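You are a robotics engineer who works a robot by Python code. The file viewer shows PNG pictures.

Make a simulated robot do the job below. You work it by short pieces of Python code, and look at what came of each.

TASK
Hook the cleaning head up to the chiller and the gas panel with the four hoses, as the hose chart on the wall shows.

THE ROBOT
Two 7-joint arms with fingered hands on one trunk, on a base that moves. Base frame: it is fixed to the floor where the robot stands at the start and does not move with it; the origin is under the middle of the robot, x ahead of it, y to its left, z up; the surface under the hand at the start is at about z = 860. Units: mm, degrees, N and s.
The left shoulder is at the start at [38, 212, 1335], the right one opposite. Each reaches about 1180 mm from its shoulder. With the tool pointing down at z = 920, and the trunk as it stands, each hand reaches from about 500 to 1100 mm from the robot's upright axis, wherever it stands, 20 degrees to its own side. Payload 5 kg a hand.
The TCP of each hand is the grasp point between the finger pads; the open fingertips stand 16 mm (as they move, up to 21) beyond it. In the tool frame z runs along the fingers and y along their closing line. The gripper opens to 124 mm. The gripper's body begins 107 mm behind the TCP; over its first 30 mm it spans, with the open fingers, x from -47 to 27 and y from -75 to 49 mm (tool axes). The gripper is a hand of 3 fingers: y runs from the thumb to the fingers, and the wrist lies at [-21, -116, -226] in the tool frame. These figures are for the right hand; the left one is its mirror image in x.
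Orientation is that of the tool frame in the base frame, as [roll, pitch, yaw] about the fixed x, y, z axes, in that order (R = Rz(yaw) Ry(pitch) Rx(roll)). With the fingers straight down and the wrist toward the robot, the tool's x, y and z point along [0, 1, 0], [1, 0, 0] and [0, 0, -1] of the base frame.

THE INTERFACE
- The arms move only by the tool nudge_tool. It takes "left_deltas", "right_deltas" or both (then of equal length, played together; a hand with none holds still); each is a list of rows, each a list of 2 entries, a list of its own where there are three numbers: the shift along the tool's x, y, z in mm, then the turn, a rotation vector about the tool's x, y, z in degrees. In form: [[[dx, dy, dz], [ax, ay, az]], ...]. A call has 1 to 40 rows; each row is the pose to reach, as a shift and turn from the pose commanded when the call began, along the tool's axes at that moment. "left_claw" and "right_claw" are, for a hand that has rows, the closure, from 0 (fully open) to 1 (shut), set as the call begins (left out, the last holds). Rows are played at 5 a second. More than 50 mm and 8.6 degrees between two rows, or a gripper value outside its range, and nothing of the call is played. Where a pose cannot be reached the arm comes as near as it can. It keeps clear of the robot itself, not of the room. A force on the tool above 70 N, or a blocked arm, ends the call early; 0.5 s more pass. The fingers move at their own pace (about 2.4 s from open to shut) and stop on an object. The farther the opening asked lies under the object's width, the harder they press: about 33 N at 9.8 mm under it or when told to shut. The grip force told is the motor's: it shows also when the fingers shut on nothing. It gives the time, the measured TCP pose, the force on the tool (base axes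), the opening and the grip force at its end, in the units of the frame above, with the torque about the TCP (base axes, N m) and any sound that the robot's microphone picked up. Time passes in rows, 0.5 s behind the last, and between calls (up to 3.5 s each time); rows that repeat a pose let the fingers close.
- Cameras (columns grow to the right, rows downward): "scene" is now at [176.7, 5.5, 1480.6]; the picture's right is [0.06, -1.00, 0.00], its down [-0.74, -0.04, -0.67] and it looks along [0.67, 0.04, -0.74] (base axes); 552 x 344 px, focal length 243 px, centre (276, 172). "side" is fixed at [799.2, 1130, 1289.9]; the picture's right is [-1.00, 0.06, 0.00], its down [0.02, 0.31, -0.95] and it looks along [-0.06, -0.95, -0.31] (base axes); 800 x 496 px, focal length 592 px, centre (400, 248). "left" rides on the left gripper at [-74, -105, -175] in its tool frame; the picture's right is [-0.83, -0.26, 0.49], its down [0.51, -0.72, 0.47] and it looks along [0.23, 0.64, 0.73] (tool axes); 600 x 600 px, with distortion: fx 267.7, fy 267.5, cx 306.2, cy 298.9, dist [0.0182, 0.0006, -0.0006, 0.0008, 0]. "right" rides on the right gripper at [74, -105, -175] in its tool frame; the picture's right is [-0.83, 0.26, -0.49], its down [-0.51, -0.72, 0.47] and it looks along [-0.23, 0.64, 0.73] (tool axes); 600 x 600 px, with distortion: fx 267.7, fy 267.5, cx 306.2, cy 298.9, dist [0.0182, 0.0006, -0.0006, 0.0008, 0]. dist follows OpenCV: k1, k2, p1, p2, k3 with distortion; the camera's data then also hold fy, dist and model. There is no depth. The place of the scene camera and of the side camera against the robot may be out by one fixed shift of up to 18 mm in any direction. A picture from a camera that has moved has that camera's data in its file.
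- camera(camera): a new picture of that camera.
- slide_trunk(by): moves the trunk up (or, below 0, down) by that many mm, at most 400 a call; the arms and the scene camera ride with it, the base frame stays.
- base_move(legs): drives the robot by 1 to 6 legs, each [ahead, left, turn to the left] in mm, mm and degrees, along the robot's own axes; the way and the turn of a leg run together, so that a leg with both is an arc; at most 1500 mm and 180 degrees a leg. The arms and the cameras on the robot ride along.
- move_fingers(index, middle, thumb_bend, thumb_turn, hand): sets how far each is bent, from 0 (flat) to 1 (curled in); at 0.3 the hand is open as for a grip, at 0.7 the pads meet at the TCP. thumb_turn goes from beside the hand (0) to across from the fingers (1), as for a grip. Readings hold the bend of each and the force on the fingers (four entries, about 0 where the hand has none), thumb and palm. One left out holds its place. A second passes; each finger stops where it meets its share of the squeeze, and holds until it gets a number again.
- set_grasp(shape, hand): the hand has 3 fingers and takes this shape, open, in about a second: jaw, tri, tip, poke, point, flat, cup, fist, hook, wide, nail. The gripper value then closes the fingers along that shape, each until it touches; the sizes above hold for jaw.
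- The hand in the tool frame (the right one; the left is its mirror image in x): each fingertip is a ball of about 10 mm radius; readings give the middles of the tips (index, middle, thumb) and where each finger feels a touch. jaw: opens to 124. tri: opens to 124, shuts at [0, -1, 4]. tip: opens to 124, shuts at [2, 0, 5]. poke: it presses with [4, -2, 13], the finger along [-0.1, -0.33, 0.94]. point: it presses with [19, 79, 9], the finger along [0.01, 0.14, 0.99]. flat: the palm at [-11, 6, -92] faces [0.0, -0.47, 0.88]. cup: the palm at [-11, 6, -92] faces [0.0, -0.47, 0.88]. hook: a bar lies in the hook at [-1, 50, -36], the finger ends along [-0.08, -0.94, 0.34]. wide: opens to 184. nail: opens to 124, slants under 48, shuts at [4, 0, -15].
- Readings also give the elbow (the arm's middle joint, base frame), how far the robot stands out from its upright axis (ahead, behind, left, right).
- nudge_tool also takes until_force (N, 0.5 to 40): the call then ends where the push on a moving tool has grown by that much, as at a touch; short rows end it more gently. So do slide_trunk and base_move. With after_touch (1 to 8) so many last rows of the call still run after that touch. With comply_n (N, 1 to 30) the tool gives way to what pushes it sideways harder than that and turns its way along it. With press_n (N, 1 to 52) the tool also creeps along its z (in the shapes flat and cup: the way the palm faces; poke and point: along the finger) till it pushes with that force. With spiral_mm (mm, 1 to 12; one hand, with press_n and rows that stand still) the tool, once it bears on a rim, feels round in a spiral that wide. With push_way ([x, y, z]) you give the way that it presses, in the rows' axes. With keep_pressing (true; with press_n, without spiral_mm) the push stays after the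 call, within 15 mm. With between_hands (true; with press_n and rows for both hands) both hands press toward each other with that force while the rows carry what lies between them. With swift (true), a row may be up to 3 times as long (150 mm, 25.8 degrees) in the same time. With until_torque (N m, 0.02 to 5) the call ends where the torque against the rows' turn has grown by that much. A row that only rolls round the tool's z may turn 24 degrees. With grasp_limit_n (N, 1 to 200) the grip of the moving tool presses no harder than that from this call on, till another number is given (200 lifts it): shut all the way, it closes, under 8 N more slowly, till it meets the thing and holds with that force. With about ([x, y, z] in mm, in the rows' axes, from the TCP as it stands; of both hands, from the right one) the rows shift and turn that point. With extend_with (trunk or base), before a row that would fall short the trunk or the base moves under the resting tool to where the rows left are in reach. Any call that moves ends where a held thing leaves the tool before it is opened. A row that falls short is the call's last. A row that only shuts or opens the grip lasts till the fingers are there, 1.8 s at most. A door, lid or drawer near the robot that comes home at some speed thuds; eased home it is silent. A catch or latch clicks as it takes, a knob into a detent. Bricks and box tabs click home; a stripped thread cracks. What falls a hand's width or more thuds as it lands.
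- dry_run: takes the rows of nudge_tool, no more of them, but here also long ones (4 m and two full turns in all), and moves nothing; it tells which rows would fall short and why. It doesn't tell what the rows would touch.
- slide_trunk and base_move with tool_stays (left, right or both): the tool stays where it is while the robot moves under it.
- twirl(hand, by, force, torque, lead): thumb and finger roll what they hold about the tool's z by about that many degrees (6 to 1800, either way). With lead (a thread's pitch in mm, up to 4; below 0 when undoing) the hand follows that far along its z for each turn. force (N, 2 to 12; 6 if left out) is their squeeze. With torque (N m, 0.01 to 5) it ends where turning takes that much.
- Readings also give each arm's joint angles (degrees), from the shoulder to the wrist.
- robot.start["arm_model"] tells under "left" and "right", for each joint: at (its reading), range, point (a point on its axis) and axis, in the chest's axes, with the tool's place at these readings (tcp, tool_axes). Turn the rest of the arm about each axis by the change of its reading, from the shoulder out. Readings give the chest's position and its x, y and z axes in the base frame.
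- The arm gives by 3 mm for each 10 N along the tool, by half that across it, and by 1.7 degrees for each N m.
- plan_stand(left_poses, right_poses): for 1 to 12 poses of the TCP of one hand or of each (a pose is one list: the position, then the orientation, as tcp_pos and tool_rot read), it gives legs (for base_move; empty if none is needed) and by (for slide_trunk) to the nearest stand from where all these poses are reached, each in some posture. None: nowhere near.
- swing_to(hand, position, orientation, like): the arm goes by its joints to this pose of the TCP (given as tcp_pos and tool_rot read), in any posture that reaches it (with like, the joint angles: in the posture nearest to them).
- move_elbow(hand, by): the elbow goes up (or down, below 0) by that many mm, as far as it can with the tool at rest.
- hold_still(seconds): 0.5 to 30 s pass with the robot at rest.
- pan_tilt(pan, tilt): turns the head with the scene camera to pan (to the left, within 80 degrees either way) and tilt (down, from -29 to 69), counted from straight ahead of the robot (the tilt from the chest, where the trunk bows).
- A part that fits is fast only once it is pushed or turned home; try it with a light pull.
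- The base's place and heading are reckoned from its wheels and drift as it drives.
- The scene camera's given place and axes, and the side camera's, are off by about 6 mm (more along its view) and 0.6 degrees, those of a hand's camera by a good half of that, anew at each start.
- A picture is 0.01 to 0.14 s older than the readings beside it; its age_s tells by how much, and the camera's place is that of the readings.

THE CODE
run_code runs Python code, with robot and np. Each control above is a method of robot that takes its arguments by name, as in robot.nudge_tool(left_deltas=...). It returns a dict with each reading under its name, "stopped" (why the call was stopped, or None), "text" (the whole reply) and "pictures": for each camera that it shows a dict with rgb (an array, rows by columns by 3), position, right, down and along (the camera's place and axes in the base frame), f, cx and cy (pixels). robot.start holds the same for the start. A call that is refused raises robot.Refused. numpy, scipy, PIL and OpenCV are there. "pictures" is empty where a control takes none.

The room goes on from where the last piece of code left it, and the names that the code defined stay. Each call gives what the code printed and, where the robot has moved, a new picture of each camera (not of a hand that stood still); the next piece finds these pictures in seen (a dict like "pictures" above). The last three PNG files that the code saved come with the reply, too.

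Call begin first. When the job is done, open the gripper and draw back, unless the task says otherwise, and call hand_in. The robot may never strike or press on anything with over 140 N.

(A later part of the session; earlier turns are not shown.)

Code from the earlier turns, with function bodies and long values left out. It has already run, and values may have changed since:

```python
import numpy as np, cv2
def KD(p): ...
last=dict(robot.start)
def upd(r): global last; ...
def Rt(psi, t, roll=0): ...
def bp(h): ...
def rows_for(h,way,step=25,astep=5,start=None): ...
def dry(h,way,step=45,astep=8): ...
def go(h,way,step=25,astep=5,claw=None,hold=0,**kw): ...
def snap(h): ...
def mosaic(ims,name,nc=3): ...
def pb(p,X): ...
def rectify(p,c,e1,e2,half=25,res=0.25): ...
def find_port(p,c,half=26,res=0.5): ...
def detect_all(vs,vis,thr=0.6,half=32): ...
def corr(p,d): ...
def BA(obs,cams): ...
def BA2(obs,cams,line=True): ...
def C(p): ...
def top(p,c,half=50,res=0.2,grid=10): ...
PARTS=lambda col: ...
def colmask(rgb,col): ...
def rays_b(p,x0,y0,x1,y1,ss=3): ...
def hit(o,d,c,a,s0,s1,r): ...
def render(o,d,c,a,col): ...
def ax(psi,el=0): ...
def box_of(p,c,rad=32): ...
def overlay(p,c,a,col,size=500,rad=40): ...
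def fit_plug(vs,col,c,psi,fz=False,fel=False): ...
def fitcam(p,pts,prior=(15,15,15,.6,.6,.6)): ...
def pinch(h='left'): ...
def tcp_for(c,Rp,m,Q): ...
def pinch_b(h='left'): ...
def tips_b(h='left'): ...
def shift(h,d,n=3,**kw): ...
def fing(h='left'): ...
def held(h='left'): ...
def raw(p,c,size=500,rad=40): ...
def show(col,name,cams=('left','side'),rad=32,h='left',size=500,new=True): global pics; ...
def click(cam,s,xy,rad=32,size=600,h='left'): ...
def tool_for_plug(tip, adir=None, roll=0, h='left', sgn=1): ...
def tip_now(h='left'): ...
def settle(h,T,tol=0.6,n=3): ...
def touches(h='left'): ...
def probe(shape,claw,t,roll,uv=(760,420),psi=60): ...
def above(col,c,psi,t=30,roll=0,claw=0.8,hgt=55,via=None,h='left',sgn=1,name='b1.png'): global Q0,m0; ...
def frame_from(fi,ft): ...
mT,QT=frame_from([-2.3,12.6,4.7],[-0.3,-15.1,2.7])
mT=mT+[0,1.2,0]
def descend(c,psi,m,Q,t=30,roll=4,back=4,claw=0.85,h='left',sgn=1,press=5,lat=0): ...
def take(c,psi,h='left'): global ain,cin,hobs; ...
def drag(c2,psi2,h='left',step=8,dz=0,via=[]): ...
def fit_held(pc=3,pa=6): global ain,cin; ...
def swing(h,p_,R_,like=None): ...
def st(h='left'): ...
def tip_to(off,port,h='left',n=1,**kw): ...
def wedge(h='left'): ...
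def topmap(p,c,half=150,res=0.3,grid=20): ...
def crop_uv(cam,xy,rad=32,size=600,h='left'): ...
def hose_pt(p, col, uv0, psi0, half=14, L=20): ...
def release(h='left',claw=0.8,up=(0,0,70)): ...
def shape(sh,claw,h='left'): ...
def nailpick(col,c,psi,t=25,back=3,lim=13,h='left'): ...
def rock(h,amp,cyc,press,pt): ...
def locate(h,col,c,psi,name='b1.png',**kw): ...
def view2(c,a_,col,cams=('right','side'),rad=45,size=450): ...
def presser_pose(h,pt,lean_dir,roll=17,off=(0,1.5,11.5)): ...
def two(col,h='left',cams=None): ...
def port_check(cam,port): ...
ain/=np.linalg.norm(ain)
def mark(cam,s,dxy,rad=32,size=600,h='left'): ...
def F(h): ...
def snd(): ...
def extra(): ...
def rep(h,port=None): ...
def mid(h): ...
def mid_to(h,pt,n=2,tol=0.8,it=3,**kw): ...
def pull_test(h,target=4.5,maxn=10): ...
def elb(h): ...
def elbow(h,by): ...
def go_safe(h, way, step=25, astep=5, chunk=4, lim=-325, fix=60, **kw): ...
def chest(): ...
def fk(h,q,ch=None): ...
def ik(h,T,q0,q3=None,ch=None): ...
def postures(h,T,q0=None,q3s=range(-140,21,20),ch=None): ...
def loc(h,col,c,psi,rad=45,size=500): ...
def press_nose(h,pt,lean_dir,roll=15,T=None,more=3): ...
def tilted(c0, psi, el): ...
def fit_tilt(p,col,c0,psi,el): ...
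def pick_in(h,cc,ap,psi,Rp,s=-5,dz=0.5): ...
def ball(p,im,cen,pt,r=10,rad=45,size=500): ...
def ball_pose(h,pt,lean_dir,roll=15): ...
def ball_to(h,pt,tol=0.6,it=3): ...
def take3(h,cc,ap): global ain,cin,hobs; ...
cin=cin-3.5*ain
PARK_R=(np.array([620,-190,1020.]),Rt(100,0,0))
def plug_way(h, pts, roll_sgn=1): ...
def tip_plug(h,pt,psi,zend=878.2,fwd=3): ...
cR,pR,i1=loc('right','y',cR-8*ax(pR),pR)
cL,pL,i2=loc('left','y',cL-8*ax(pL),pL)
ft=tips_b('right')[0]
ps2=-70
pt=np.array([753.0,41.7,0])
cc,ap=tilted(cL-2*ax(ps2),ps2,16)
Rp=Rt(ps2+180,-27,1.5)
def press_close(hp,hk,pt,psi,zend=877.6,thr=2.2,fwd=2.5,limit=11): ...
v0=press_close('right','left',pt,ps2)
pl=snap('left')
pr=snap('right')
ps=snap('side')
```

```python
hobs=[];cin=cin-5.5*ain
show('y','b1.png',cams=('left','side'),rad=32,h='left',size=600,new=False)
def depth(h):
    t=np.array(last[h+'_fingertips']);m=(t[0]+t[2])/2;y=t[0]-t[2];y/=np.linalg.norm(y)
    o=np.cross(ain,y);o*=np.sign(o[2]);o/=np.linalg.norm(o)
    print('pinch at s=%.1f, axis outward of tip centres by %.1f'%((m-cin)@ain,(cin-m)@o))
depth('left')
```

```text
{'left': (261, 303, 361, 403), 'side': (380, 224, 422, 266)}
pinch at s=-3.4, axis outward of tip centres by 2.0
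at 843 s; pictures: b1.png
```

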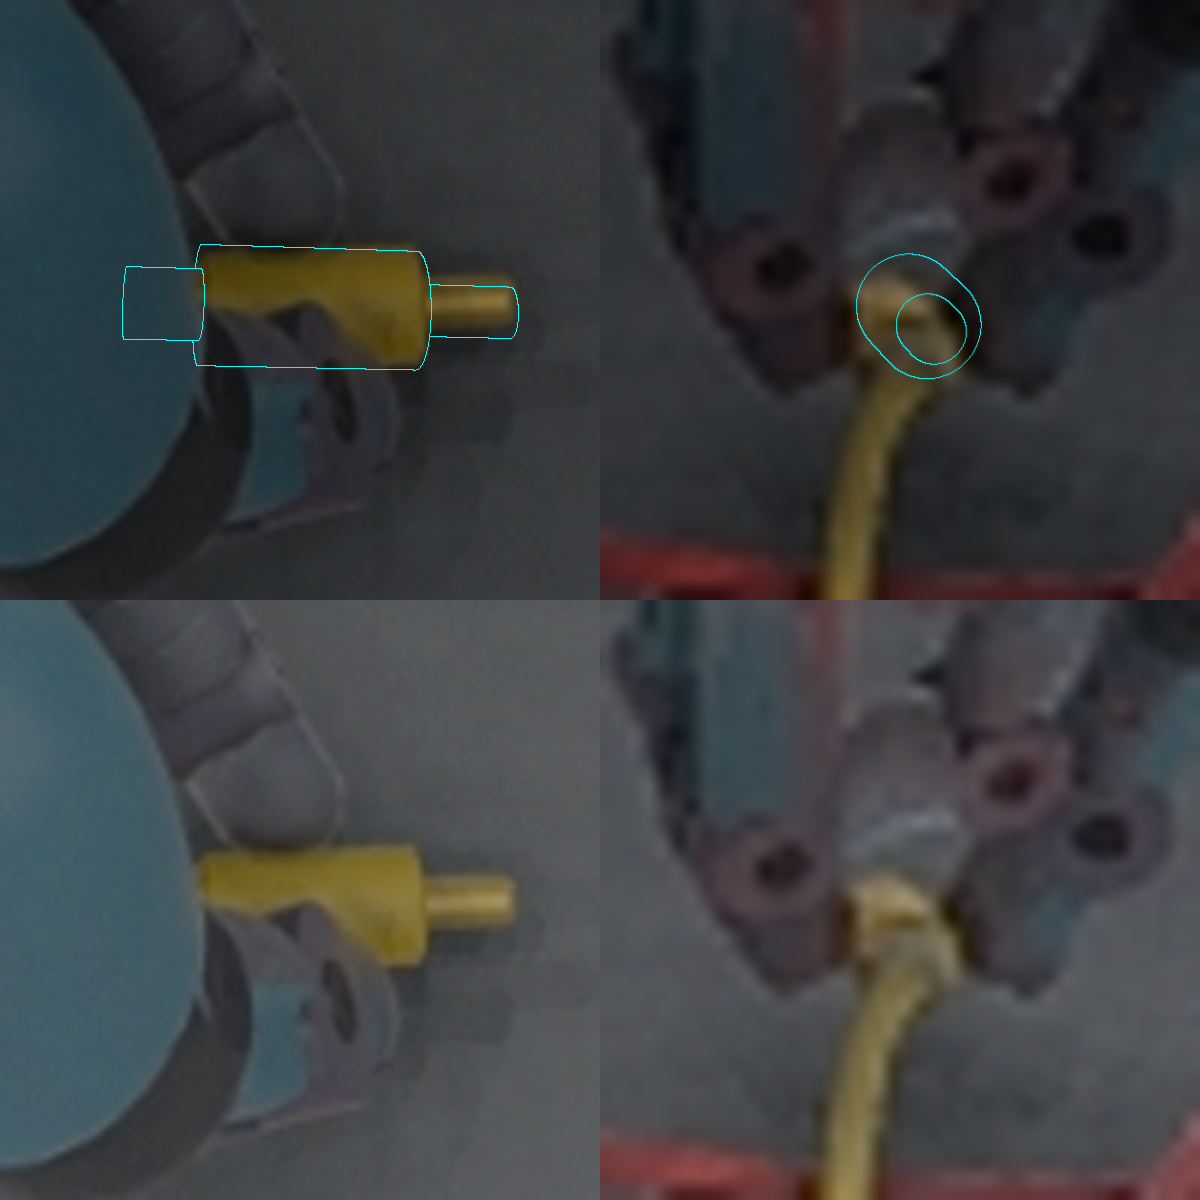

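```python
hobs=[]
mark('left',28.5,(-2,-11));mark('left',15,(-5,-4));mark('left',-12,(-3,3));mark('side',-25,(-15,22));mark('side',0,(-12,14))
fit_held();depth('left');print(held('left'))
way=plug_way('left',[([770,50,880],-50,-5,-3),([800,65,884],-25,-3,-8),([825,82,888],0,0,-12)],-1)
print(dry('left',way))
go('left',way,step=12,astep=5,hold=0);rep('left');fing('left');st('left')
show('y','b1.png',cams=('left','side'),rad=32,h='left',size=600)
```

```text
change [ 1.1  1.5  1.8  3.7 -0.2] res [-0.2  0.3  0.2 -0.3 -0.  -0.2  0.5  0.2  0.2  0. ] cin [-1.  -0.6  9.5] ain [-0.8, -0.192, 0.568]
pinch at s=-3.1, axis outward of tip centres by 4.3
(array([743.3,  66.4, 883.3]), array([ 0.2, -1. , -0.1]))
every row is in reach
left fingertips at the last pose, as now bent (base frame): [[797.0, -58.0, 890.0], [744.0, -66.0, 945.0], [793.0, -88.0, 896.0]]
STOPPED stopped in row 14 (left hand): the held thing left the tool; the commanded pose is now the measured one
tcp [769.8  80.  892.3] tip  F [-0.2  0.7  0.1] T [ 0.  0. -0.] ff [0.0, 0.0, 0.0, 0.0, 0.0, 0.0] w 0.3 t 845.8 ['stopped in row 14 (left hand): the held thing left the tool; the commanded pose is now the measured one']
tips [[-3.2, 9.3, 5.8], [13.8, -4.3, -57.0], [0.1, -11.6, 3.4]] ff [0.0, 0.0, 0.0, 0.0, 0.0, 0.0] w 0.3 gf 0.0 []
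left uvz [769.8  80.  892.3] F [-0.2  0.7  0.1] w 0.3 gf 0.0 elb [348. 354. 972.] j [55, 3, -50, 86, -11, -105, 130] t 845.8
{'left': (261, 303, 361, 403), 'side': (364, 225, 406, 267)}
at 846 s; pictures: scene, left, side, b1.png
```

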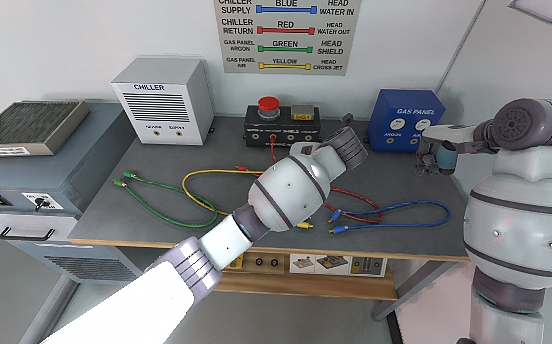

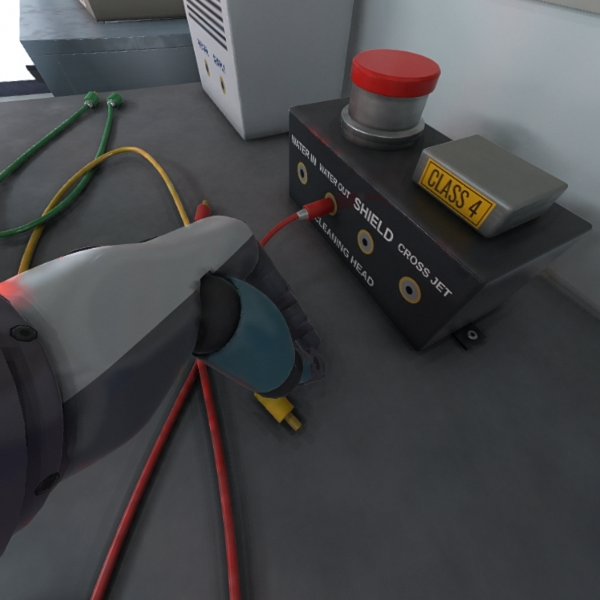

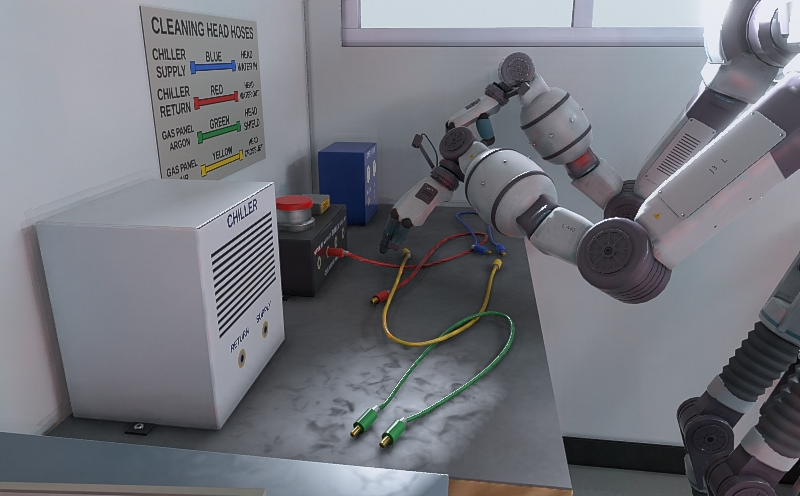

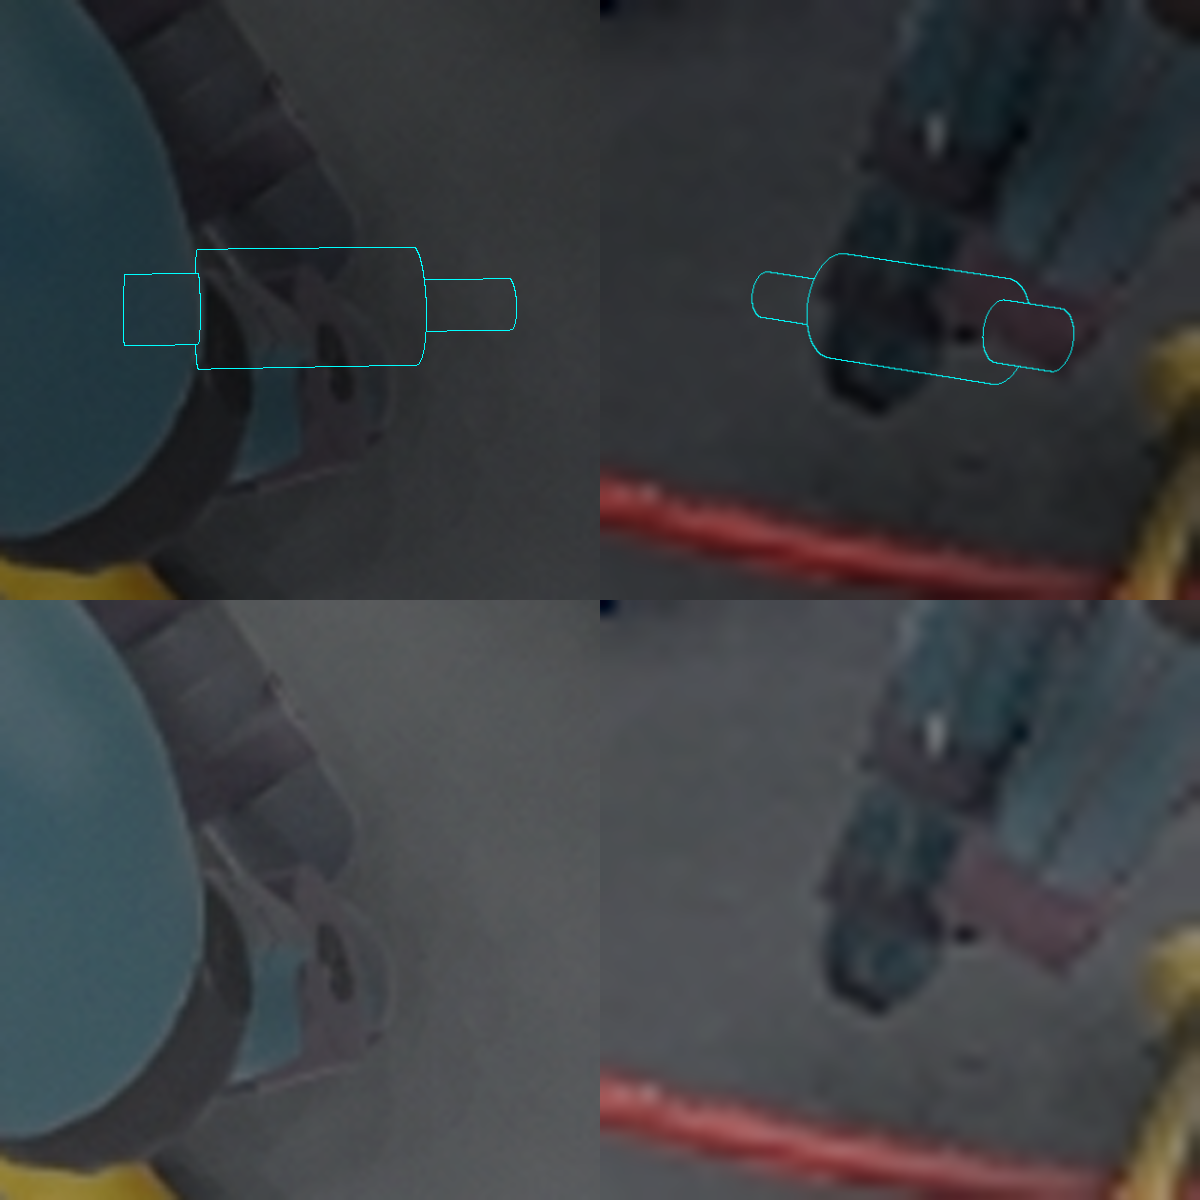

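```python
shift('left',[-20,0,40],n=0,step=20,claw=0.89,grasp_limit_n=12)
res={}
for t in (0,15,30,45,58):
    Rp=Rt(100,-t,1.5);T=tcp_for([760,-30,888],Rp,mT,QT)
    if t==0: way=[(T[0]+[0,20,50],T[1]),T]
    else: way=[T]
    tx=dry('left',way).split('\n')[0]
    if 'every' not in tx: print(t,tx);break
    pts=fk('left',ik('left',(T[0]-[0,0,18],T[1]),np.array(last['left_joint angles']))[0])[2]
    if pts[5][2]<985 or pts[3][2]<960: print('low',t,pts[[3,5]]);break
    go('left',way,step=20,astep=6,hold=1)
    shift('left',[0,0,-24],n=1,step=2.5,until_force=3)
    tb=tips_b('left');print('t',t,'idx/thumb z',tb[0][2].round(1),tb[2][2].round(1),'F',F('left'),last['left_finger forces'],[l for l in last['text'].split('\n') if l.startswith('left_touch')],last['left_fingertips'],pts[[3,5]].round().tolist())
    shift('left',[0,0,18],n=0,step=9)
st('left')
```

```text
STOPPED stopped in row 8 (left hand): the force on the tool changed by as much as was asked; the commanded pose now lies on the row's line, as far along as the tool got
t 0 idx/thumb z 872.4 872.5 F [ 1.2 -0.4  0.4] [0.1, 0.0, 0.1, 0.1, 0.4, 0.1] ['left_touch: [-, -, [-4.6, -22.5, 17.5]]'] [[-3.0, 17.3, 5.4], [13.8, -4.3, -57.0], [0.3, -17.3, 3.9]] [[410.0, 342.0, 1042.0], [632.0, -38.0, 1094.0]]
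STOPPED stopped in row 8 (left hand): the force on the tool changed by as much as was asked; the commanded pose now lies on the row's line, as far along as the tool got
t 15 idx/thumb z 872.0 872.4 F [-1.4  0.1  0. ] [0.0, 0.0, 0.0, 0.1, 1.0, 0.0] ['left_touch: [-, -, [7.7, -21.0, 14.3]]'] [[-3.0, 17.3, 5.4], [13.8, -4.3, -57.0], [-0.5, -18.5, 3.6]] [[389.0, 388.0, 1015.0], [622.0, 18.0, 1082.0]]
STOPPED stopped in row 8 (left hand): the force on the tool changed by as much as was asked; the commanded pose now lies on the row's line, as far along as the tool got
t 30 idx/thumb z 873.3 872.9 F [0.6 0.7 0.4] [0.0, 0.1, 0.0, 0.0, 0.5, 0.0] ['left_touch: [-, -, [7.4, -20.2, 15.7]]'] [[-3.0, 17.3, 5.4], [13.8, -4.3, -57.0], [-0.3, -18.1, 4.2]] [[353.0, 420.0, 983.0], [612.0, 68.0, 1057.0]]
low 45 [[ 313.9  439.5  954.4]
 [ 603.8  110.8 1019. ]]
left uvz [759.1 -27.9 895.6] F [-0.1  0.2 -0.2] w 12.8 gf 0.1 elb [360. 421. 987.] j [57, 11, -55, 91, 10, -69, 85] t 861.8
at 862 s; pictures: scene, left, side
```

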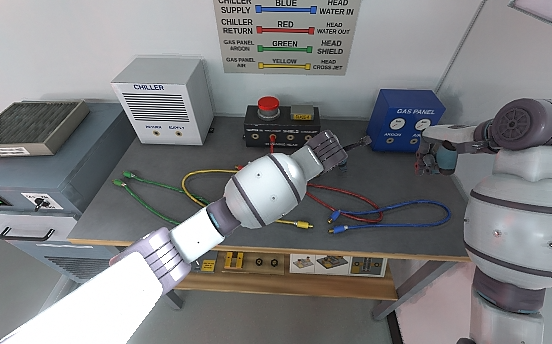

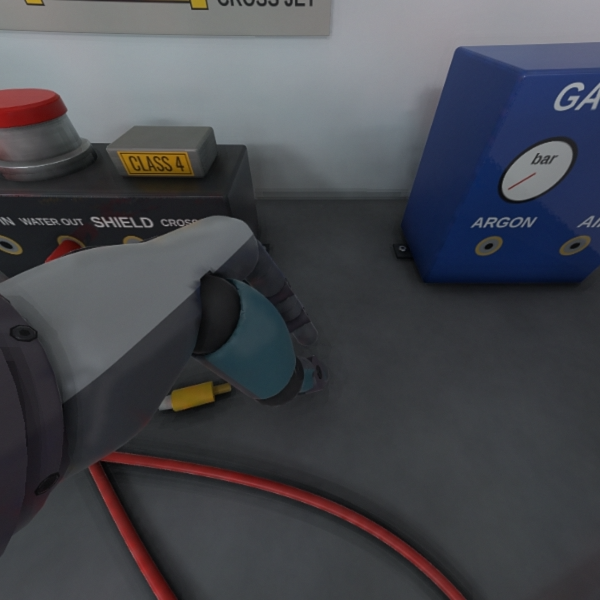

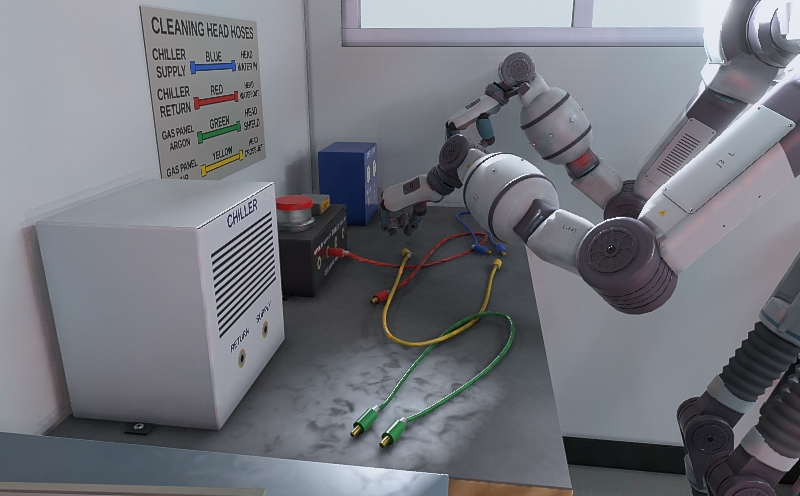

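```python
c=np.array([728,62,868.]);psi=-72
Tk=tcp_for([*(c-48*ax(psi))[:2],940],Rt(psi+180,-27,1.5),mT,QT)
p_,Rl=bp('left');go('left',[(p_+[0,20,40],Rl),Tk],step=20,astep=5,hold=2,claw=0.86);elbow('left',60)
cL,pL,i2=loc('left','y',c,psi)
pt=cL+32*ax(pL)
Tp=ball_pose('right',[pt[0],pt[1],904],pL-4)
go_safe('right',[(Tp[0]+[0,-40,60],Tp[1])],step=25,astep=6,chunk=3,lim=-295,fix=-40)
go('right',[Tp],step=15,hold=2);st('right')
if elb('right')[1]>-260: elbow('right',60)
cR,pR,i1=loc('right','y',cL,pL);cL,pL,i2=loc('left','y',cL,pL)
pl=snap('left');pr=snap('right');ps=snap('side');ft=tips_b('right')[0]
mosaic([ball(pr,i1,cR,ft),ball(pl,i2,cL,ft),ball(ps,overlay(ps,cL,ax(pL),'y',500,45),cL,ft)],'b1.png',3);print(ft)
```

```text
left uvz [712.3 112.4 942.1] F [0.2 0.1 0.2] w 18.6 gf 0.1 elb [ 360.  566. 1049.] j [63, 29, -63, 109, 17, -80, 98] t 865.5
left sees [731.2  62.5 868. ] -73.6 0.108
right uvz [744.5  -8.3 967.4] F [-1.  -0.5 -0.7] w 0.2 gf 0.0 elb [ 375. -224. 1044.] j [62, 21, -20, 69, 85, -103, -77] t 871.7
right uvz [747.   31.  909.2] F [-0.9 -0.1  0.1] w 0.2 gf 0.1 elb [ 373. -200. 1030.] j [60, 18, -22, 66, 82, -99, -80] t 873.2
right uvz [746.9  30.7 909.3] F [ 0.7 -0.3  0.8] w 0.2 gf 0.1 elb [ 384. -275. 1090.] j [68, 29, -46, 66, 102, -85, -81] t 874.6
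right sees [731.   65.1 868. ] -73.3 0.148
left sees [731.4  62.5 868. ] -73.4 0.118
[741.7  32.3 905.7]
at 875 s; pictures: scene, right, left, side, b1.png
```

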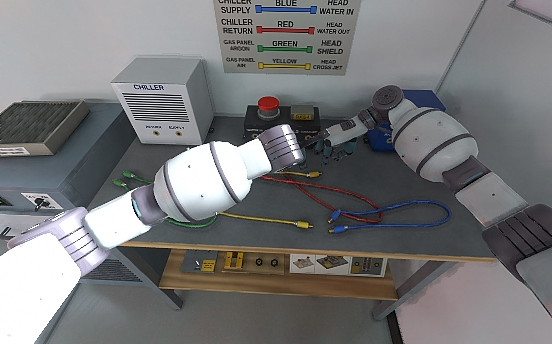

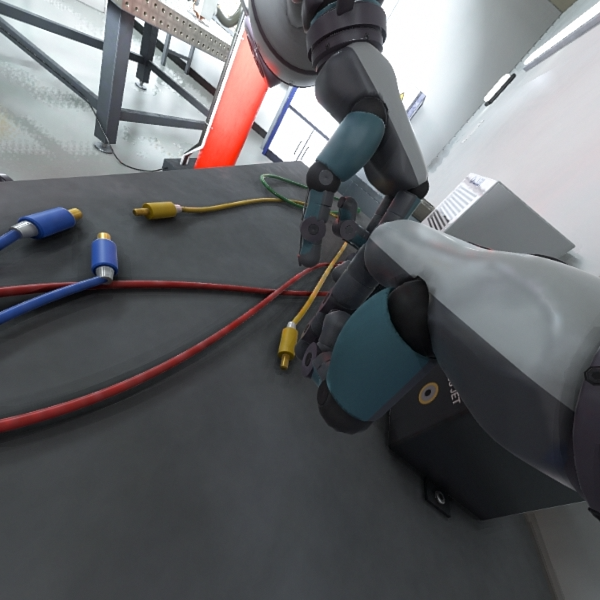

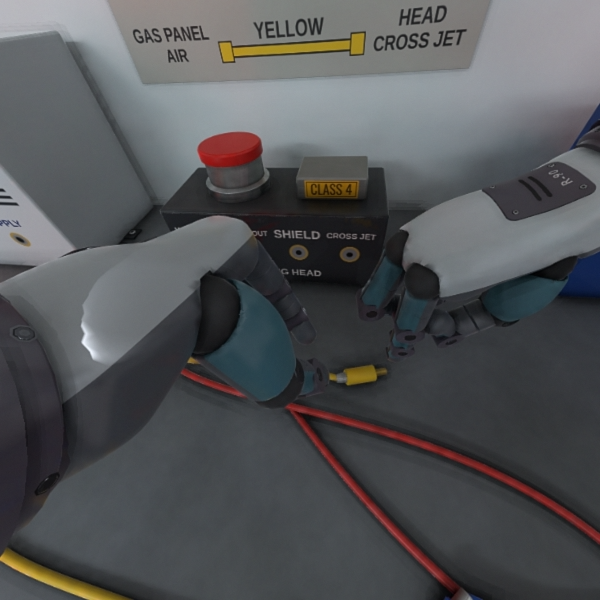

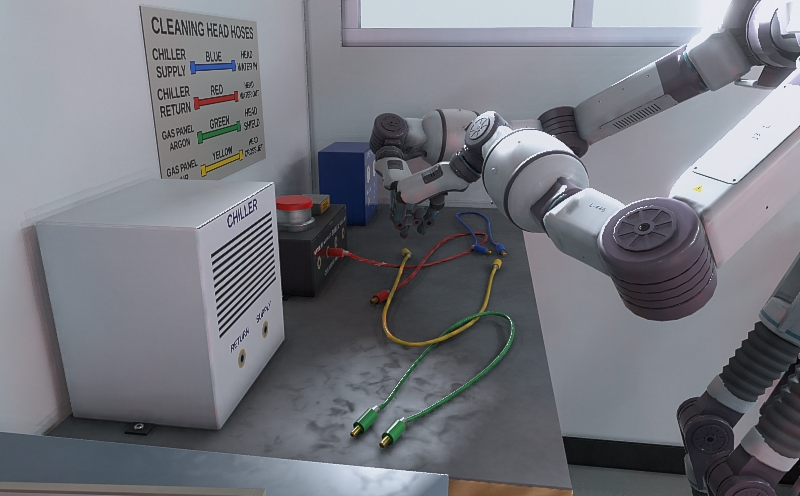

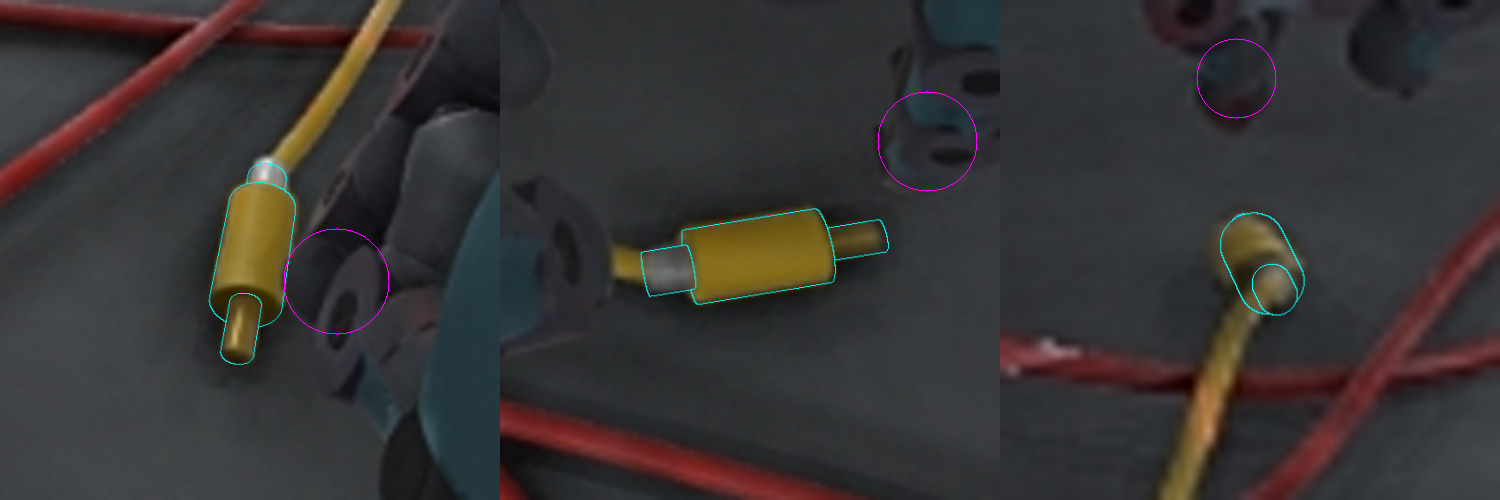

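```python
ps2=-73.4;pt=np.array([731,64.6,868])+25.5*ax(ps2)
cc,ap=tilted(cL-2*ax(ps2),ps2,15);Rp=Rt(ps2+180,-27,1.5)
ball_to('right',[pt[0],pt[1],893],it=1)
T=pick_in('left',cc,ap,ps2,Rp,s=-9,dz=-0.3)
ball_to('right',[pt[0],pt[1],884],it=3)
def look3(c,a,col,hp='right',rad=32,size=600,name='b1.png'):
    global pl,pr,ps
    pl=snap('left');pr=snap('right');ps=snap('side');ft=tips_b(hp)[0]
    mosaic([ball(p,overlay(p,c,a,col,size,rad),c,ft,8,rad,size) for p in (pl,pr,ps)]+[raw(p,c,size,rad) for p in (pl,pr,ps)],name,3)
look3(cL,ax(ps2),'y',size=500);print(mid('left'),F('left'))
```

```text
ball err [-0.8  1.7 -0.1]
err [-1.6 -1.7  0.7] 0.5
err [ 0.5  0.1 -0. ] 0.4
pin [729.1  70.3 873.9] mid [728.4  70.1 872.8] F [-1.   1.4  5.1] [0.0, 0.0, 0.1, 0.0, 4.2, 0.1]
[[746.6  75.5 872.7]
 [710.2  64.7 873. ]]
ball err [ 0.1  0.1 -0.2]
[728.6  70.1 874.5] [-0.7 -0.   3.7]
at 886 s; pictures: scene, right, left, side, b1.png
```

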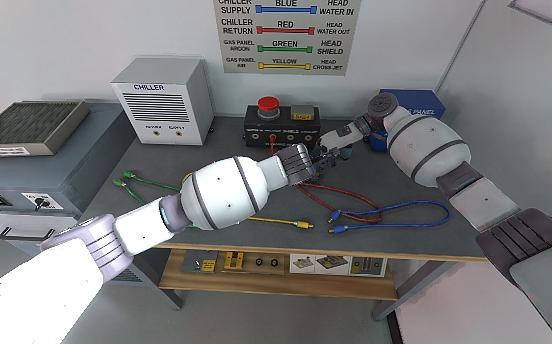

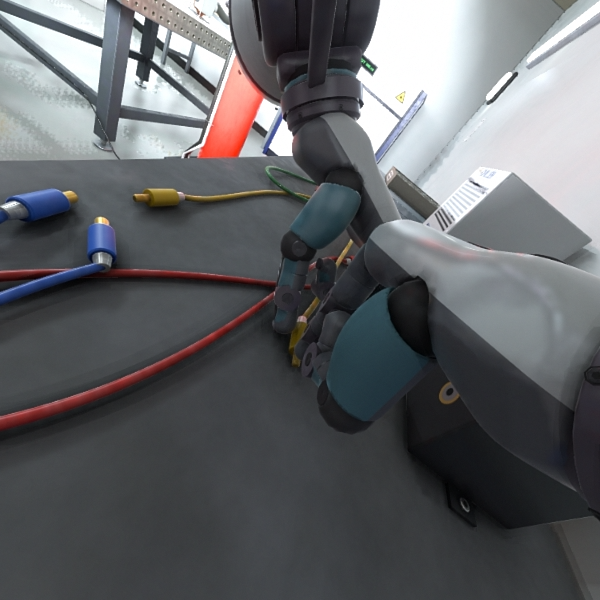

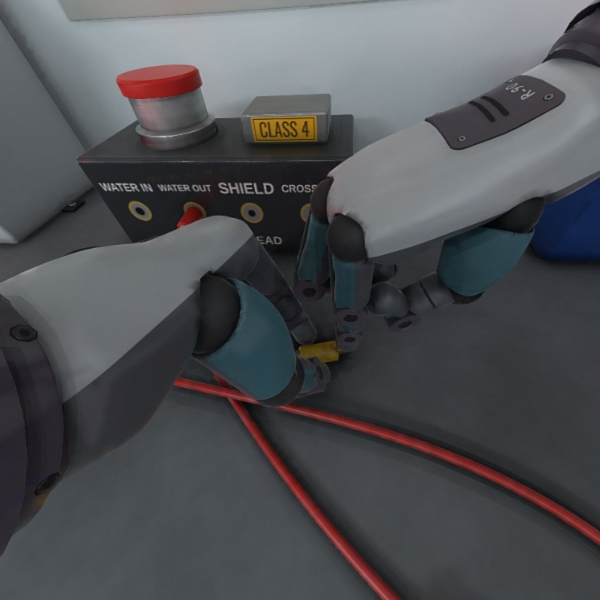

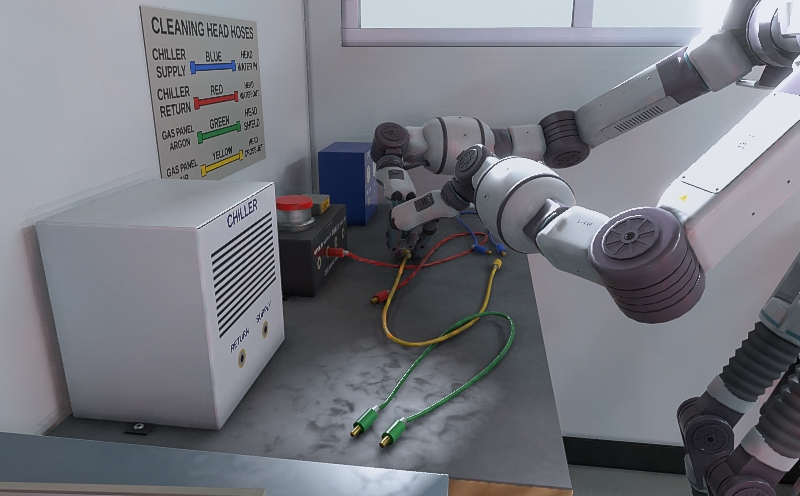

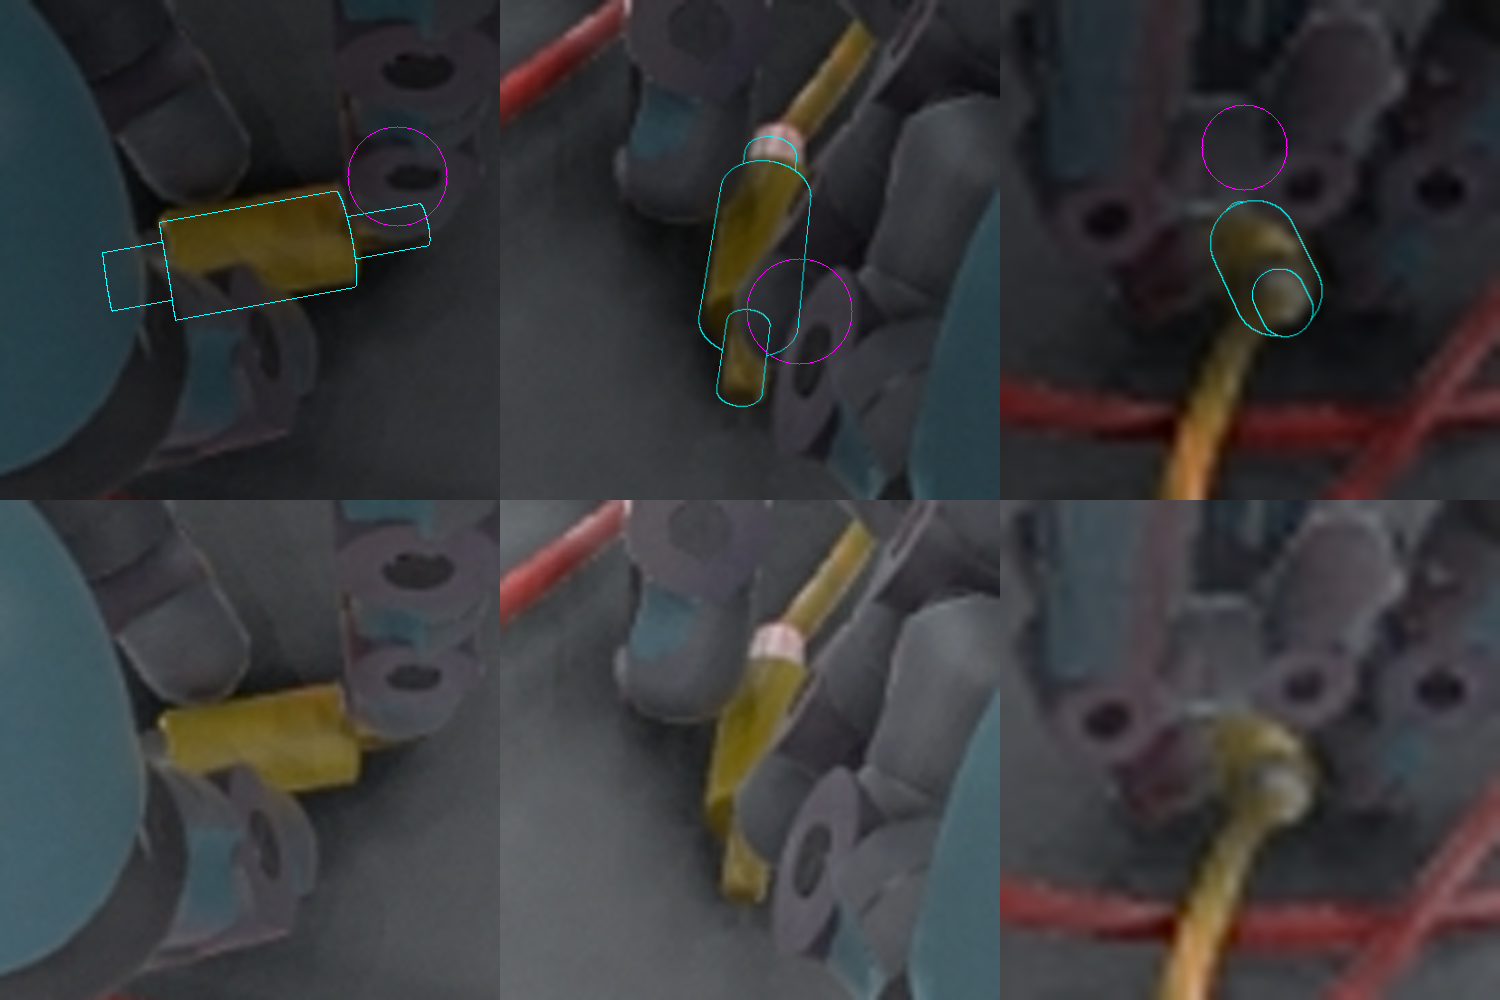

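```python
shift('left',[0,0,1.2],n=0)
def press_to(hp,pt,psi,zend,fwd,thr=3):
    b0=tips_b(hp)[0];p_,R_=bp(hp);n=max(2,int(np.ceil((b0[2]-zend)/0.8)));rows=[]
    tgt=np.array(pt[:2])+fwd*ax(psi)[:2]
    for i in range(1,n+1):
        d=np.array([*(0.7*(tgt-b0[:2])*(i/n)**2),(zend-b0[2])*i/n]);rows.append([(R_.T@d).tolist(),[0,0,0]])
    r=upd(robot.nudge_tool(**{hp+'_deltas':rows},until_force=thr));b=tips_b(hp)[0]
    print('press',r['stopped'] and r['stopped'][:18],b,'fwd %.1f lat %.1f'%((b-pt)@ax(psi),(b-pt)@ax(psi+90)),F(hp),last[hp+'_finger forces'][0],last[hp+'_fingertips'][0])
press_to('right',pt,ps2,879.4,2)
look3(cc,ap,'y',size=500);print(mid('left'),F('left'))
```

```text
press None [738.1  36.4 879.6] fwd 3.6 lat -1.2 [-0.1 -0.1  1.5] 0.8 [4.7, 1.7, 4.2]
[728.1  69.7 875.4] [ 1.5 -1.2  1.5]
at 888 s; pictures: scene, right, side, b1.png
```

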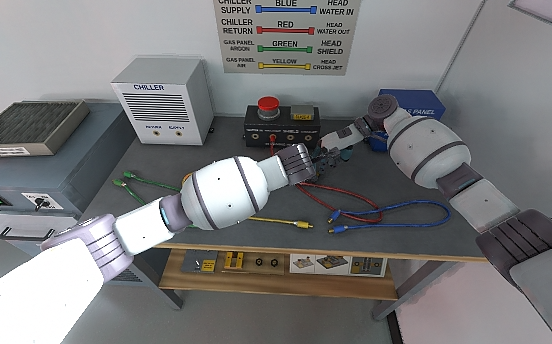

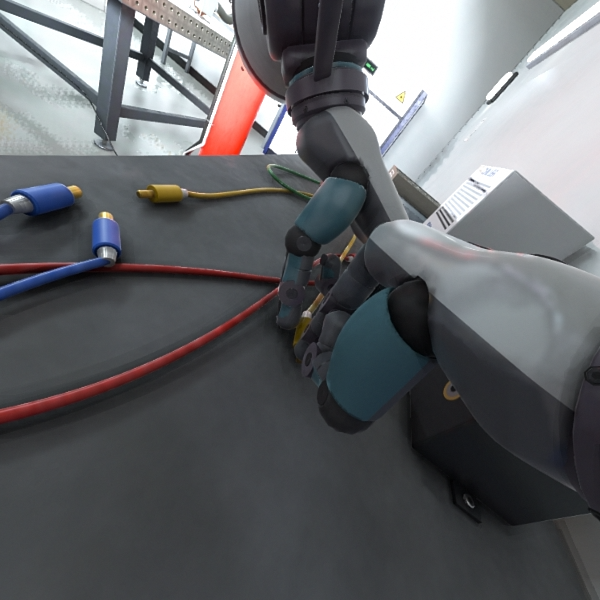

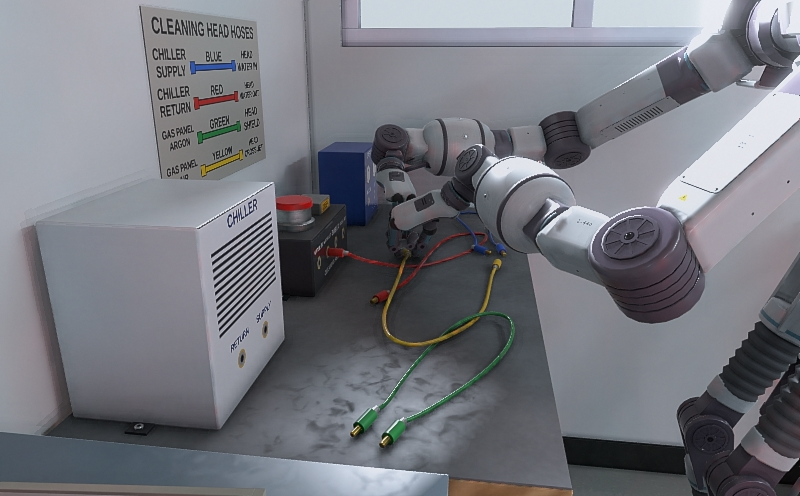

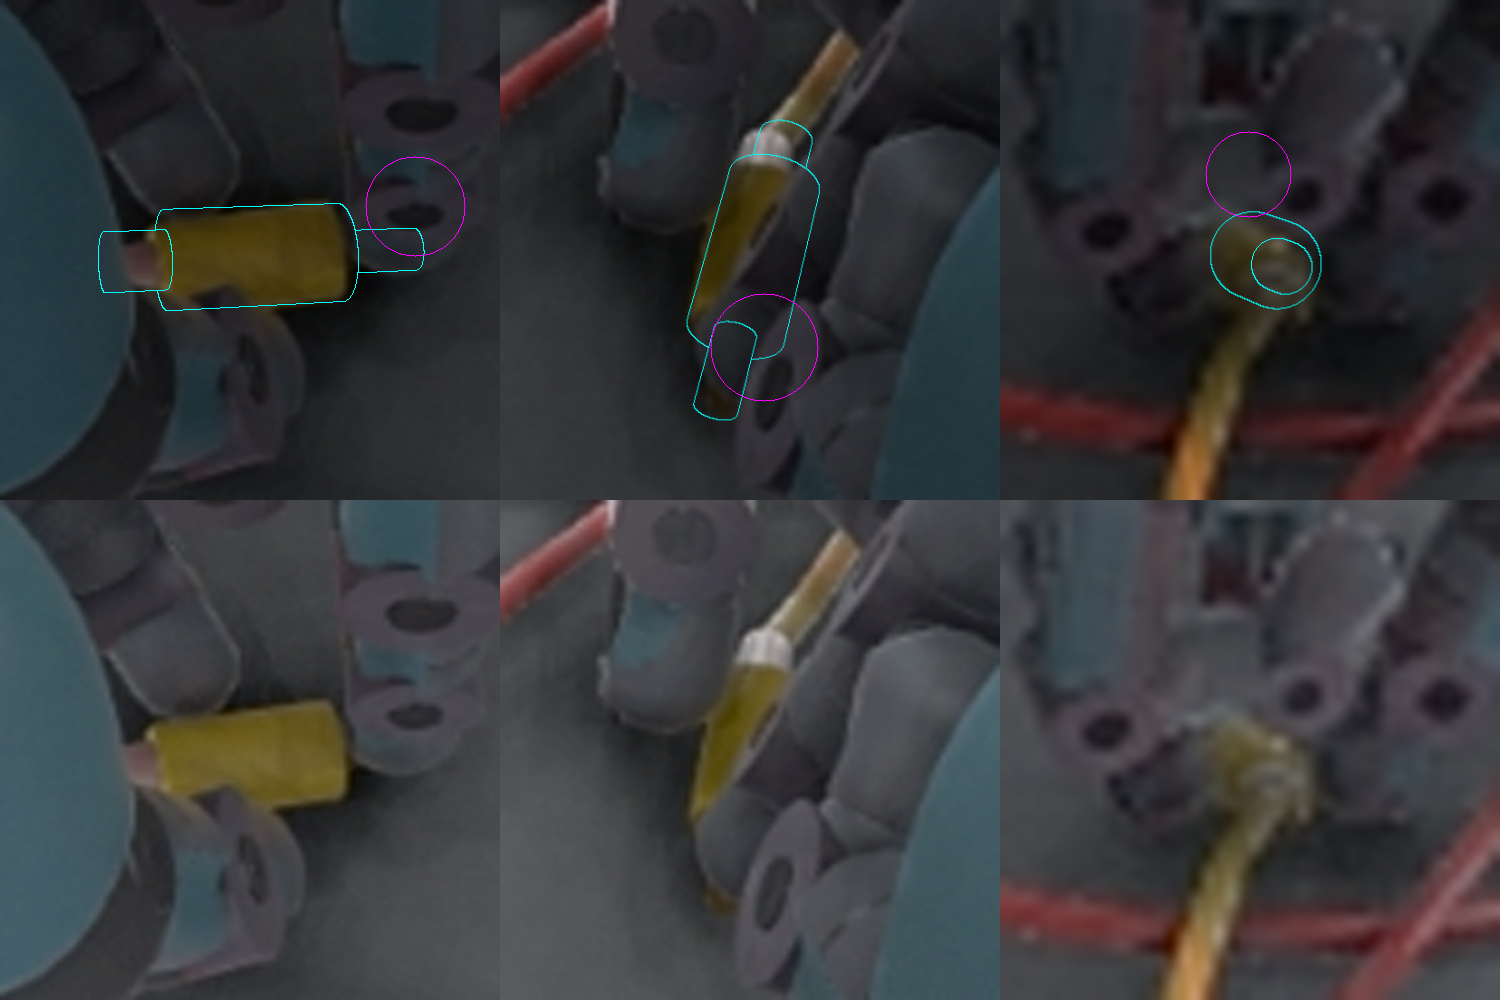

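```python
shift('right',0.8*ax(ps2)+0.5*ax(ps2+90)+[0,0,-1.4],n=0,step=0.7);b=tips_b('right')[0]
print(b,'fwd %.1f lat %.1f'%((b-pt)@ax(ps2),(b-pt)@ax(ps2+90)),F('right'),last['right_finger forces'][0],last['right_fingertips'][0])
look3(cc,ap,'y',size=500);print(mid('left'),F('left'),last['left_finger forces'])
```

```text
[738.2  34.4 878.8] fwd 5.5 lat -1.8 [ 0.  -0.6  0.8] 1.4 [5.3, 0.0, 3.1]
[728.   69.6 874.6] [1.6 0.9 2.8] [0.0, 0.0, 0.0, 0.0, 3.0, 0.0]
at 890 s; pictures: scene, side, b1.png
```

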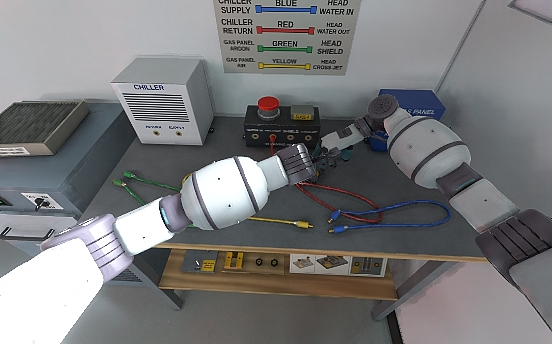

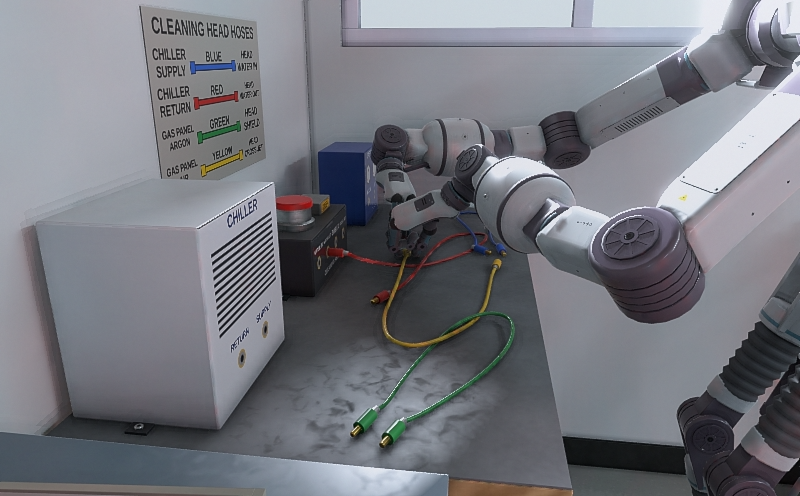

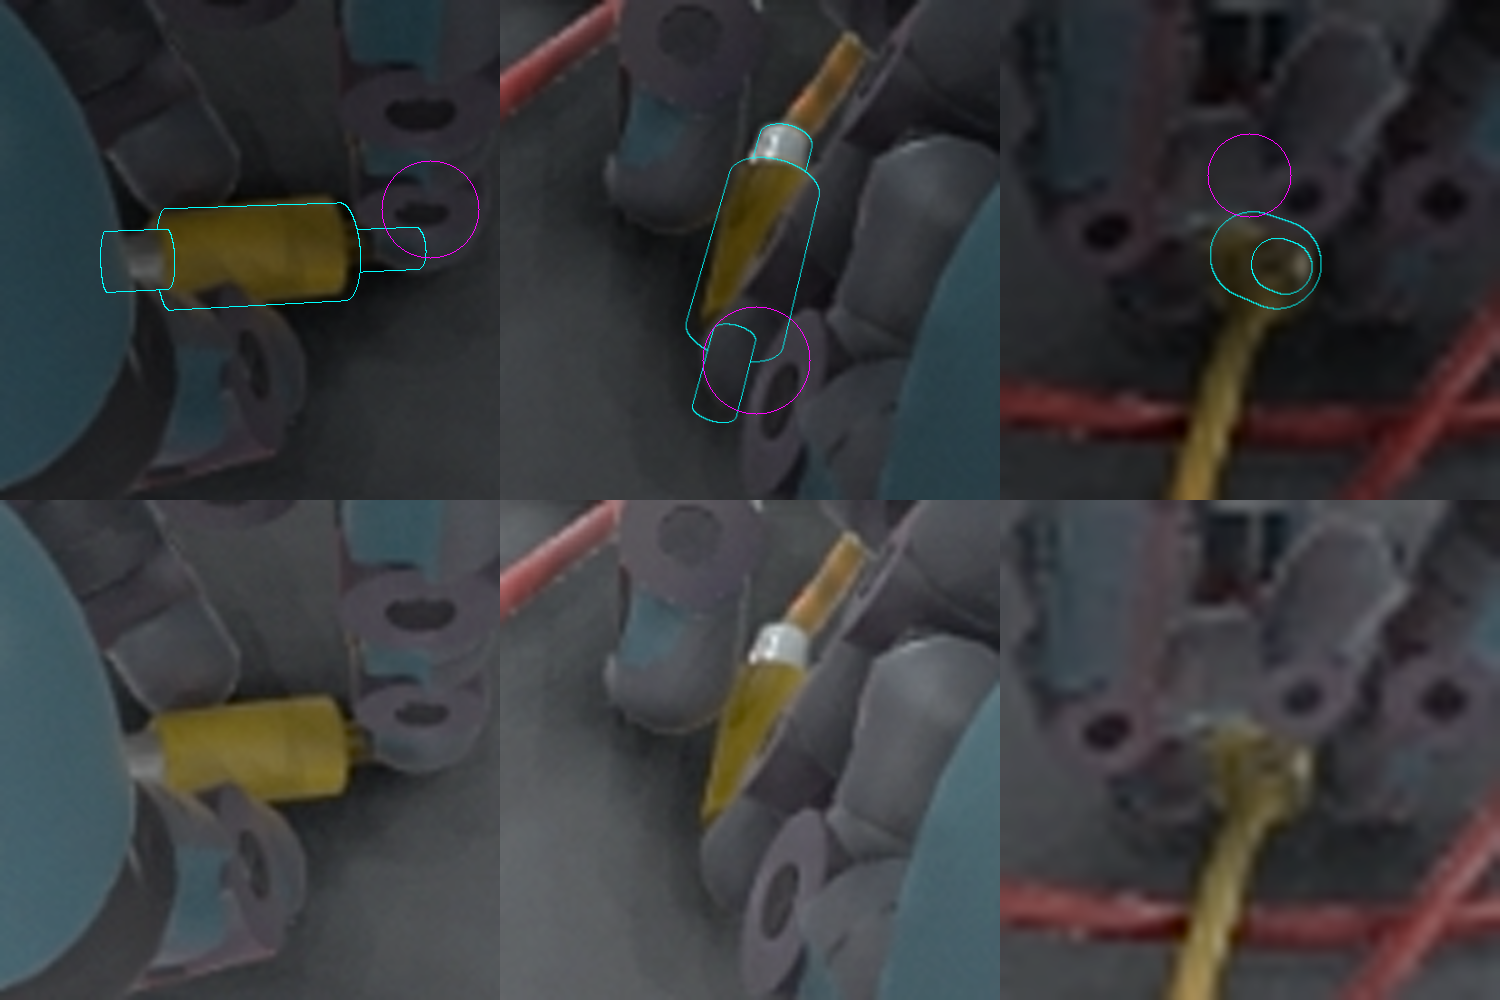

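```python
shift('left',[0,0,0],claw=1.0,grasp_limit_n=12,n=3);rep('left');fing('left');print(tips_b('left')[[0,2]],F('right'))
look3(cc,ap,'y',size=500)
```

```text
tcp [727.5  72.6 878.2] tip  F [-1.5 -0.8  1.9] T [-0.   0.1  0. ] ff [11.5, 0.1, 0.1, 0.1, 13.6, 0.0] w 9.6 t 891.4 []
tips [[-2.6, 14.3, 5.0], [12.2, -5.3, -69.9], [-1.5, -17.0, 3.8]] ff [11.5, 0.1, 0.1, 0.1, 13.6, 0.0] w 9.6 gf 11.9 ['left_touch: [[-1.8, 7.2, 4.8], -, [0.9, -10.2, 5.8]]']
[[742.4  73.7 875. ]
 [712.9  63.4 875.4]] [-1.  -0.4  0.7]
at 891 s; pictures: scene, left, side, b1.png
```

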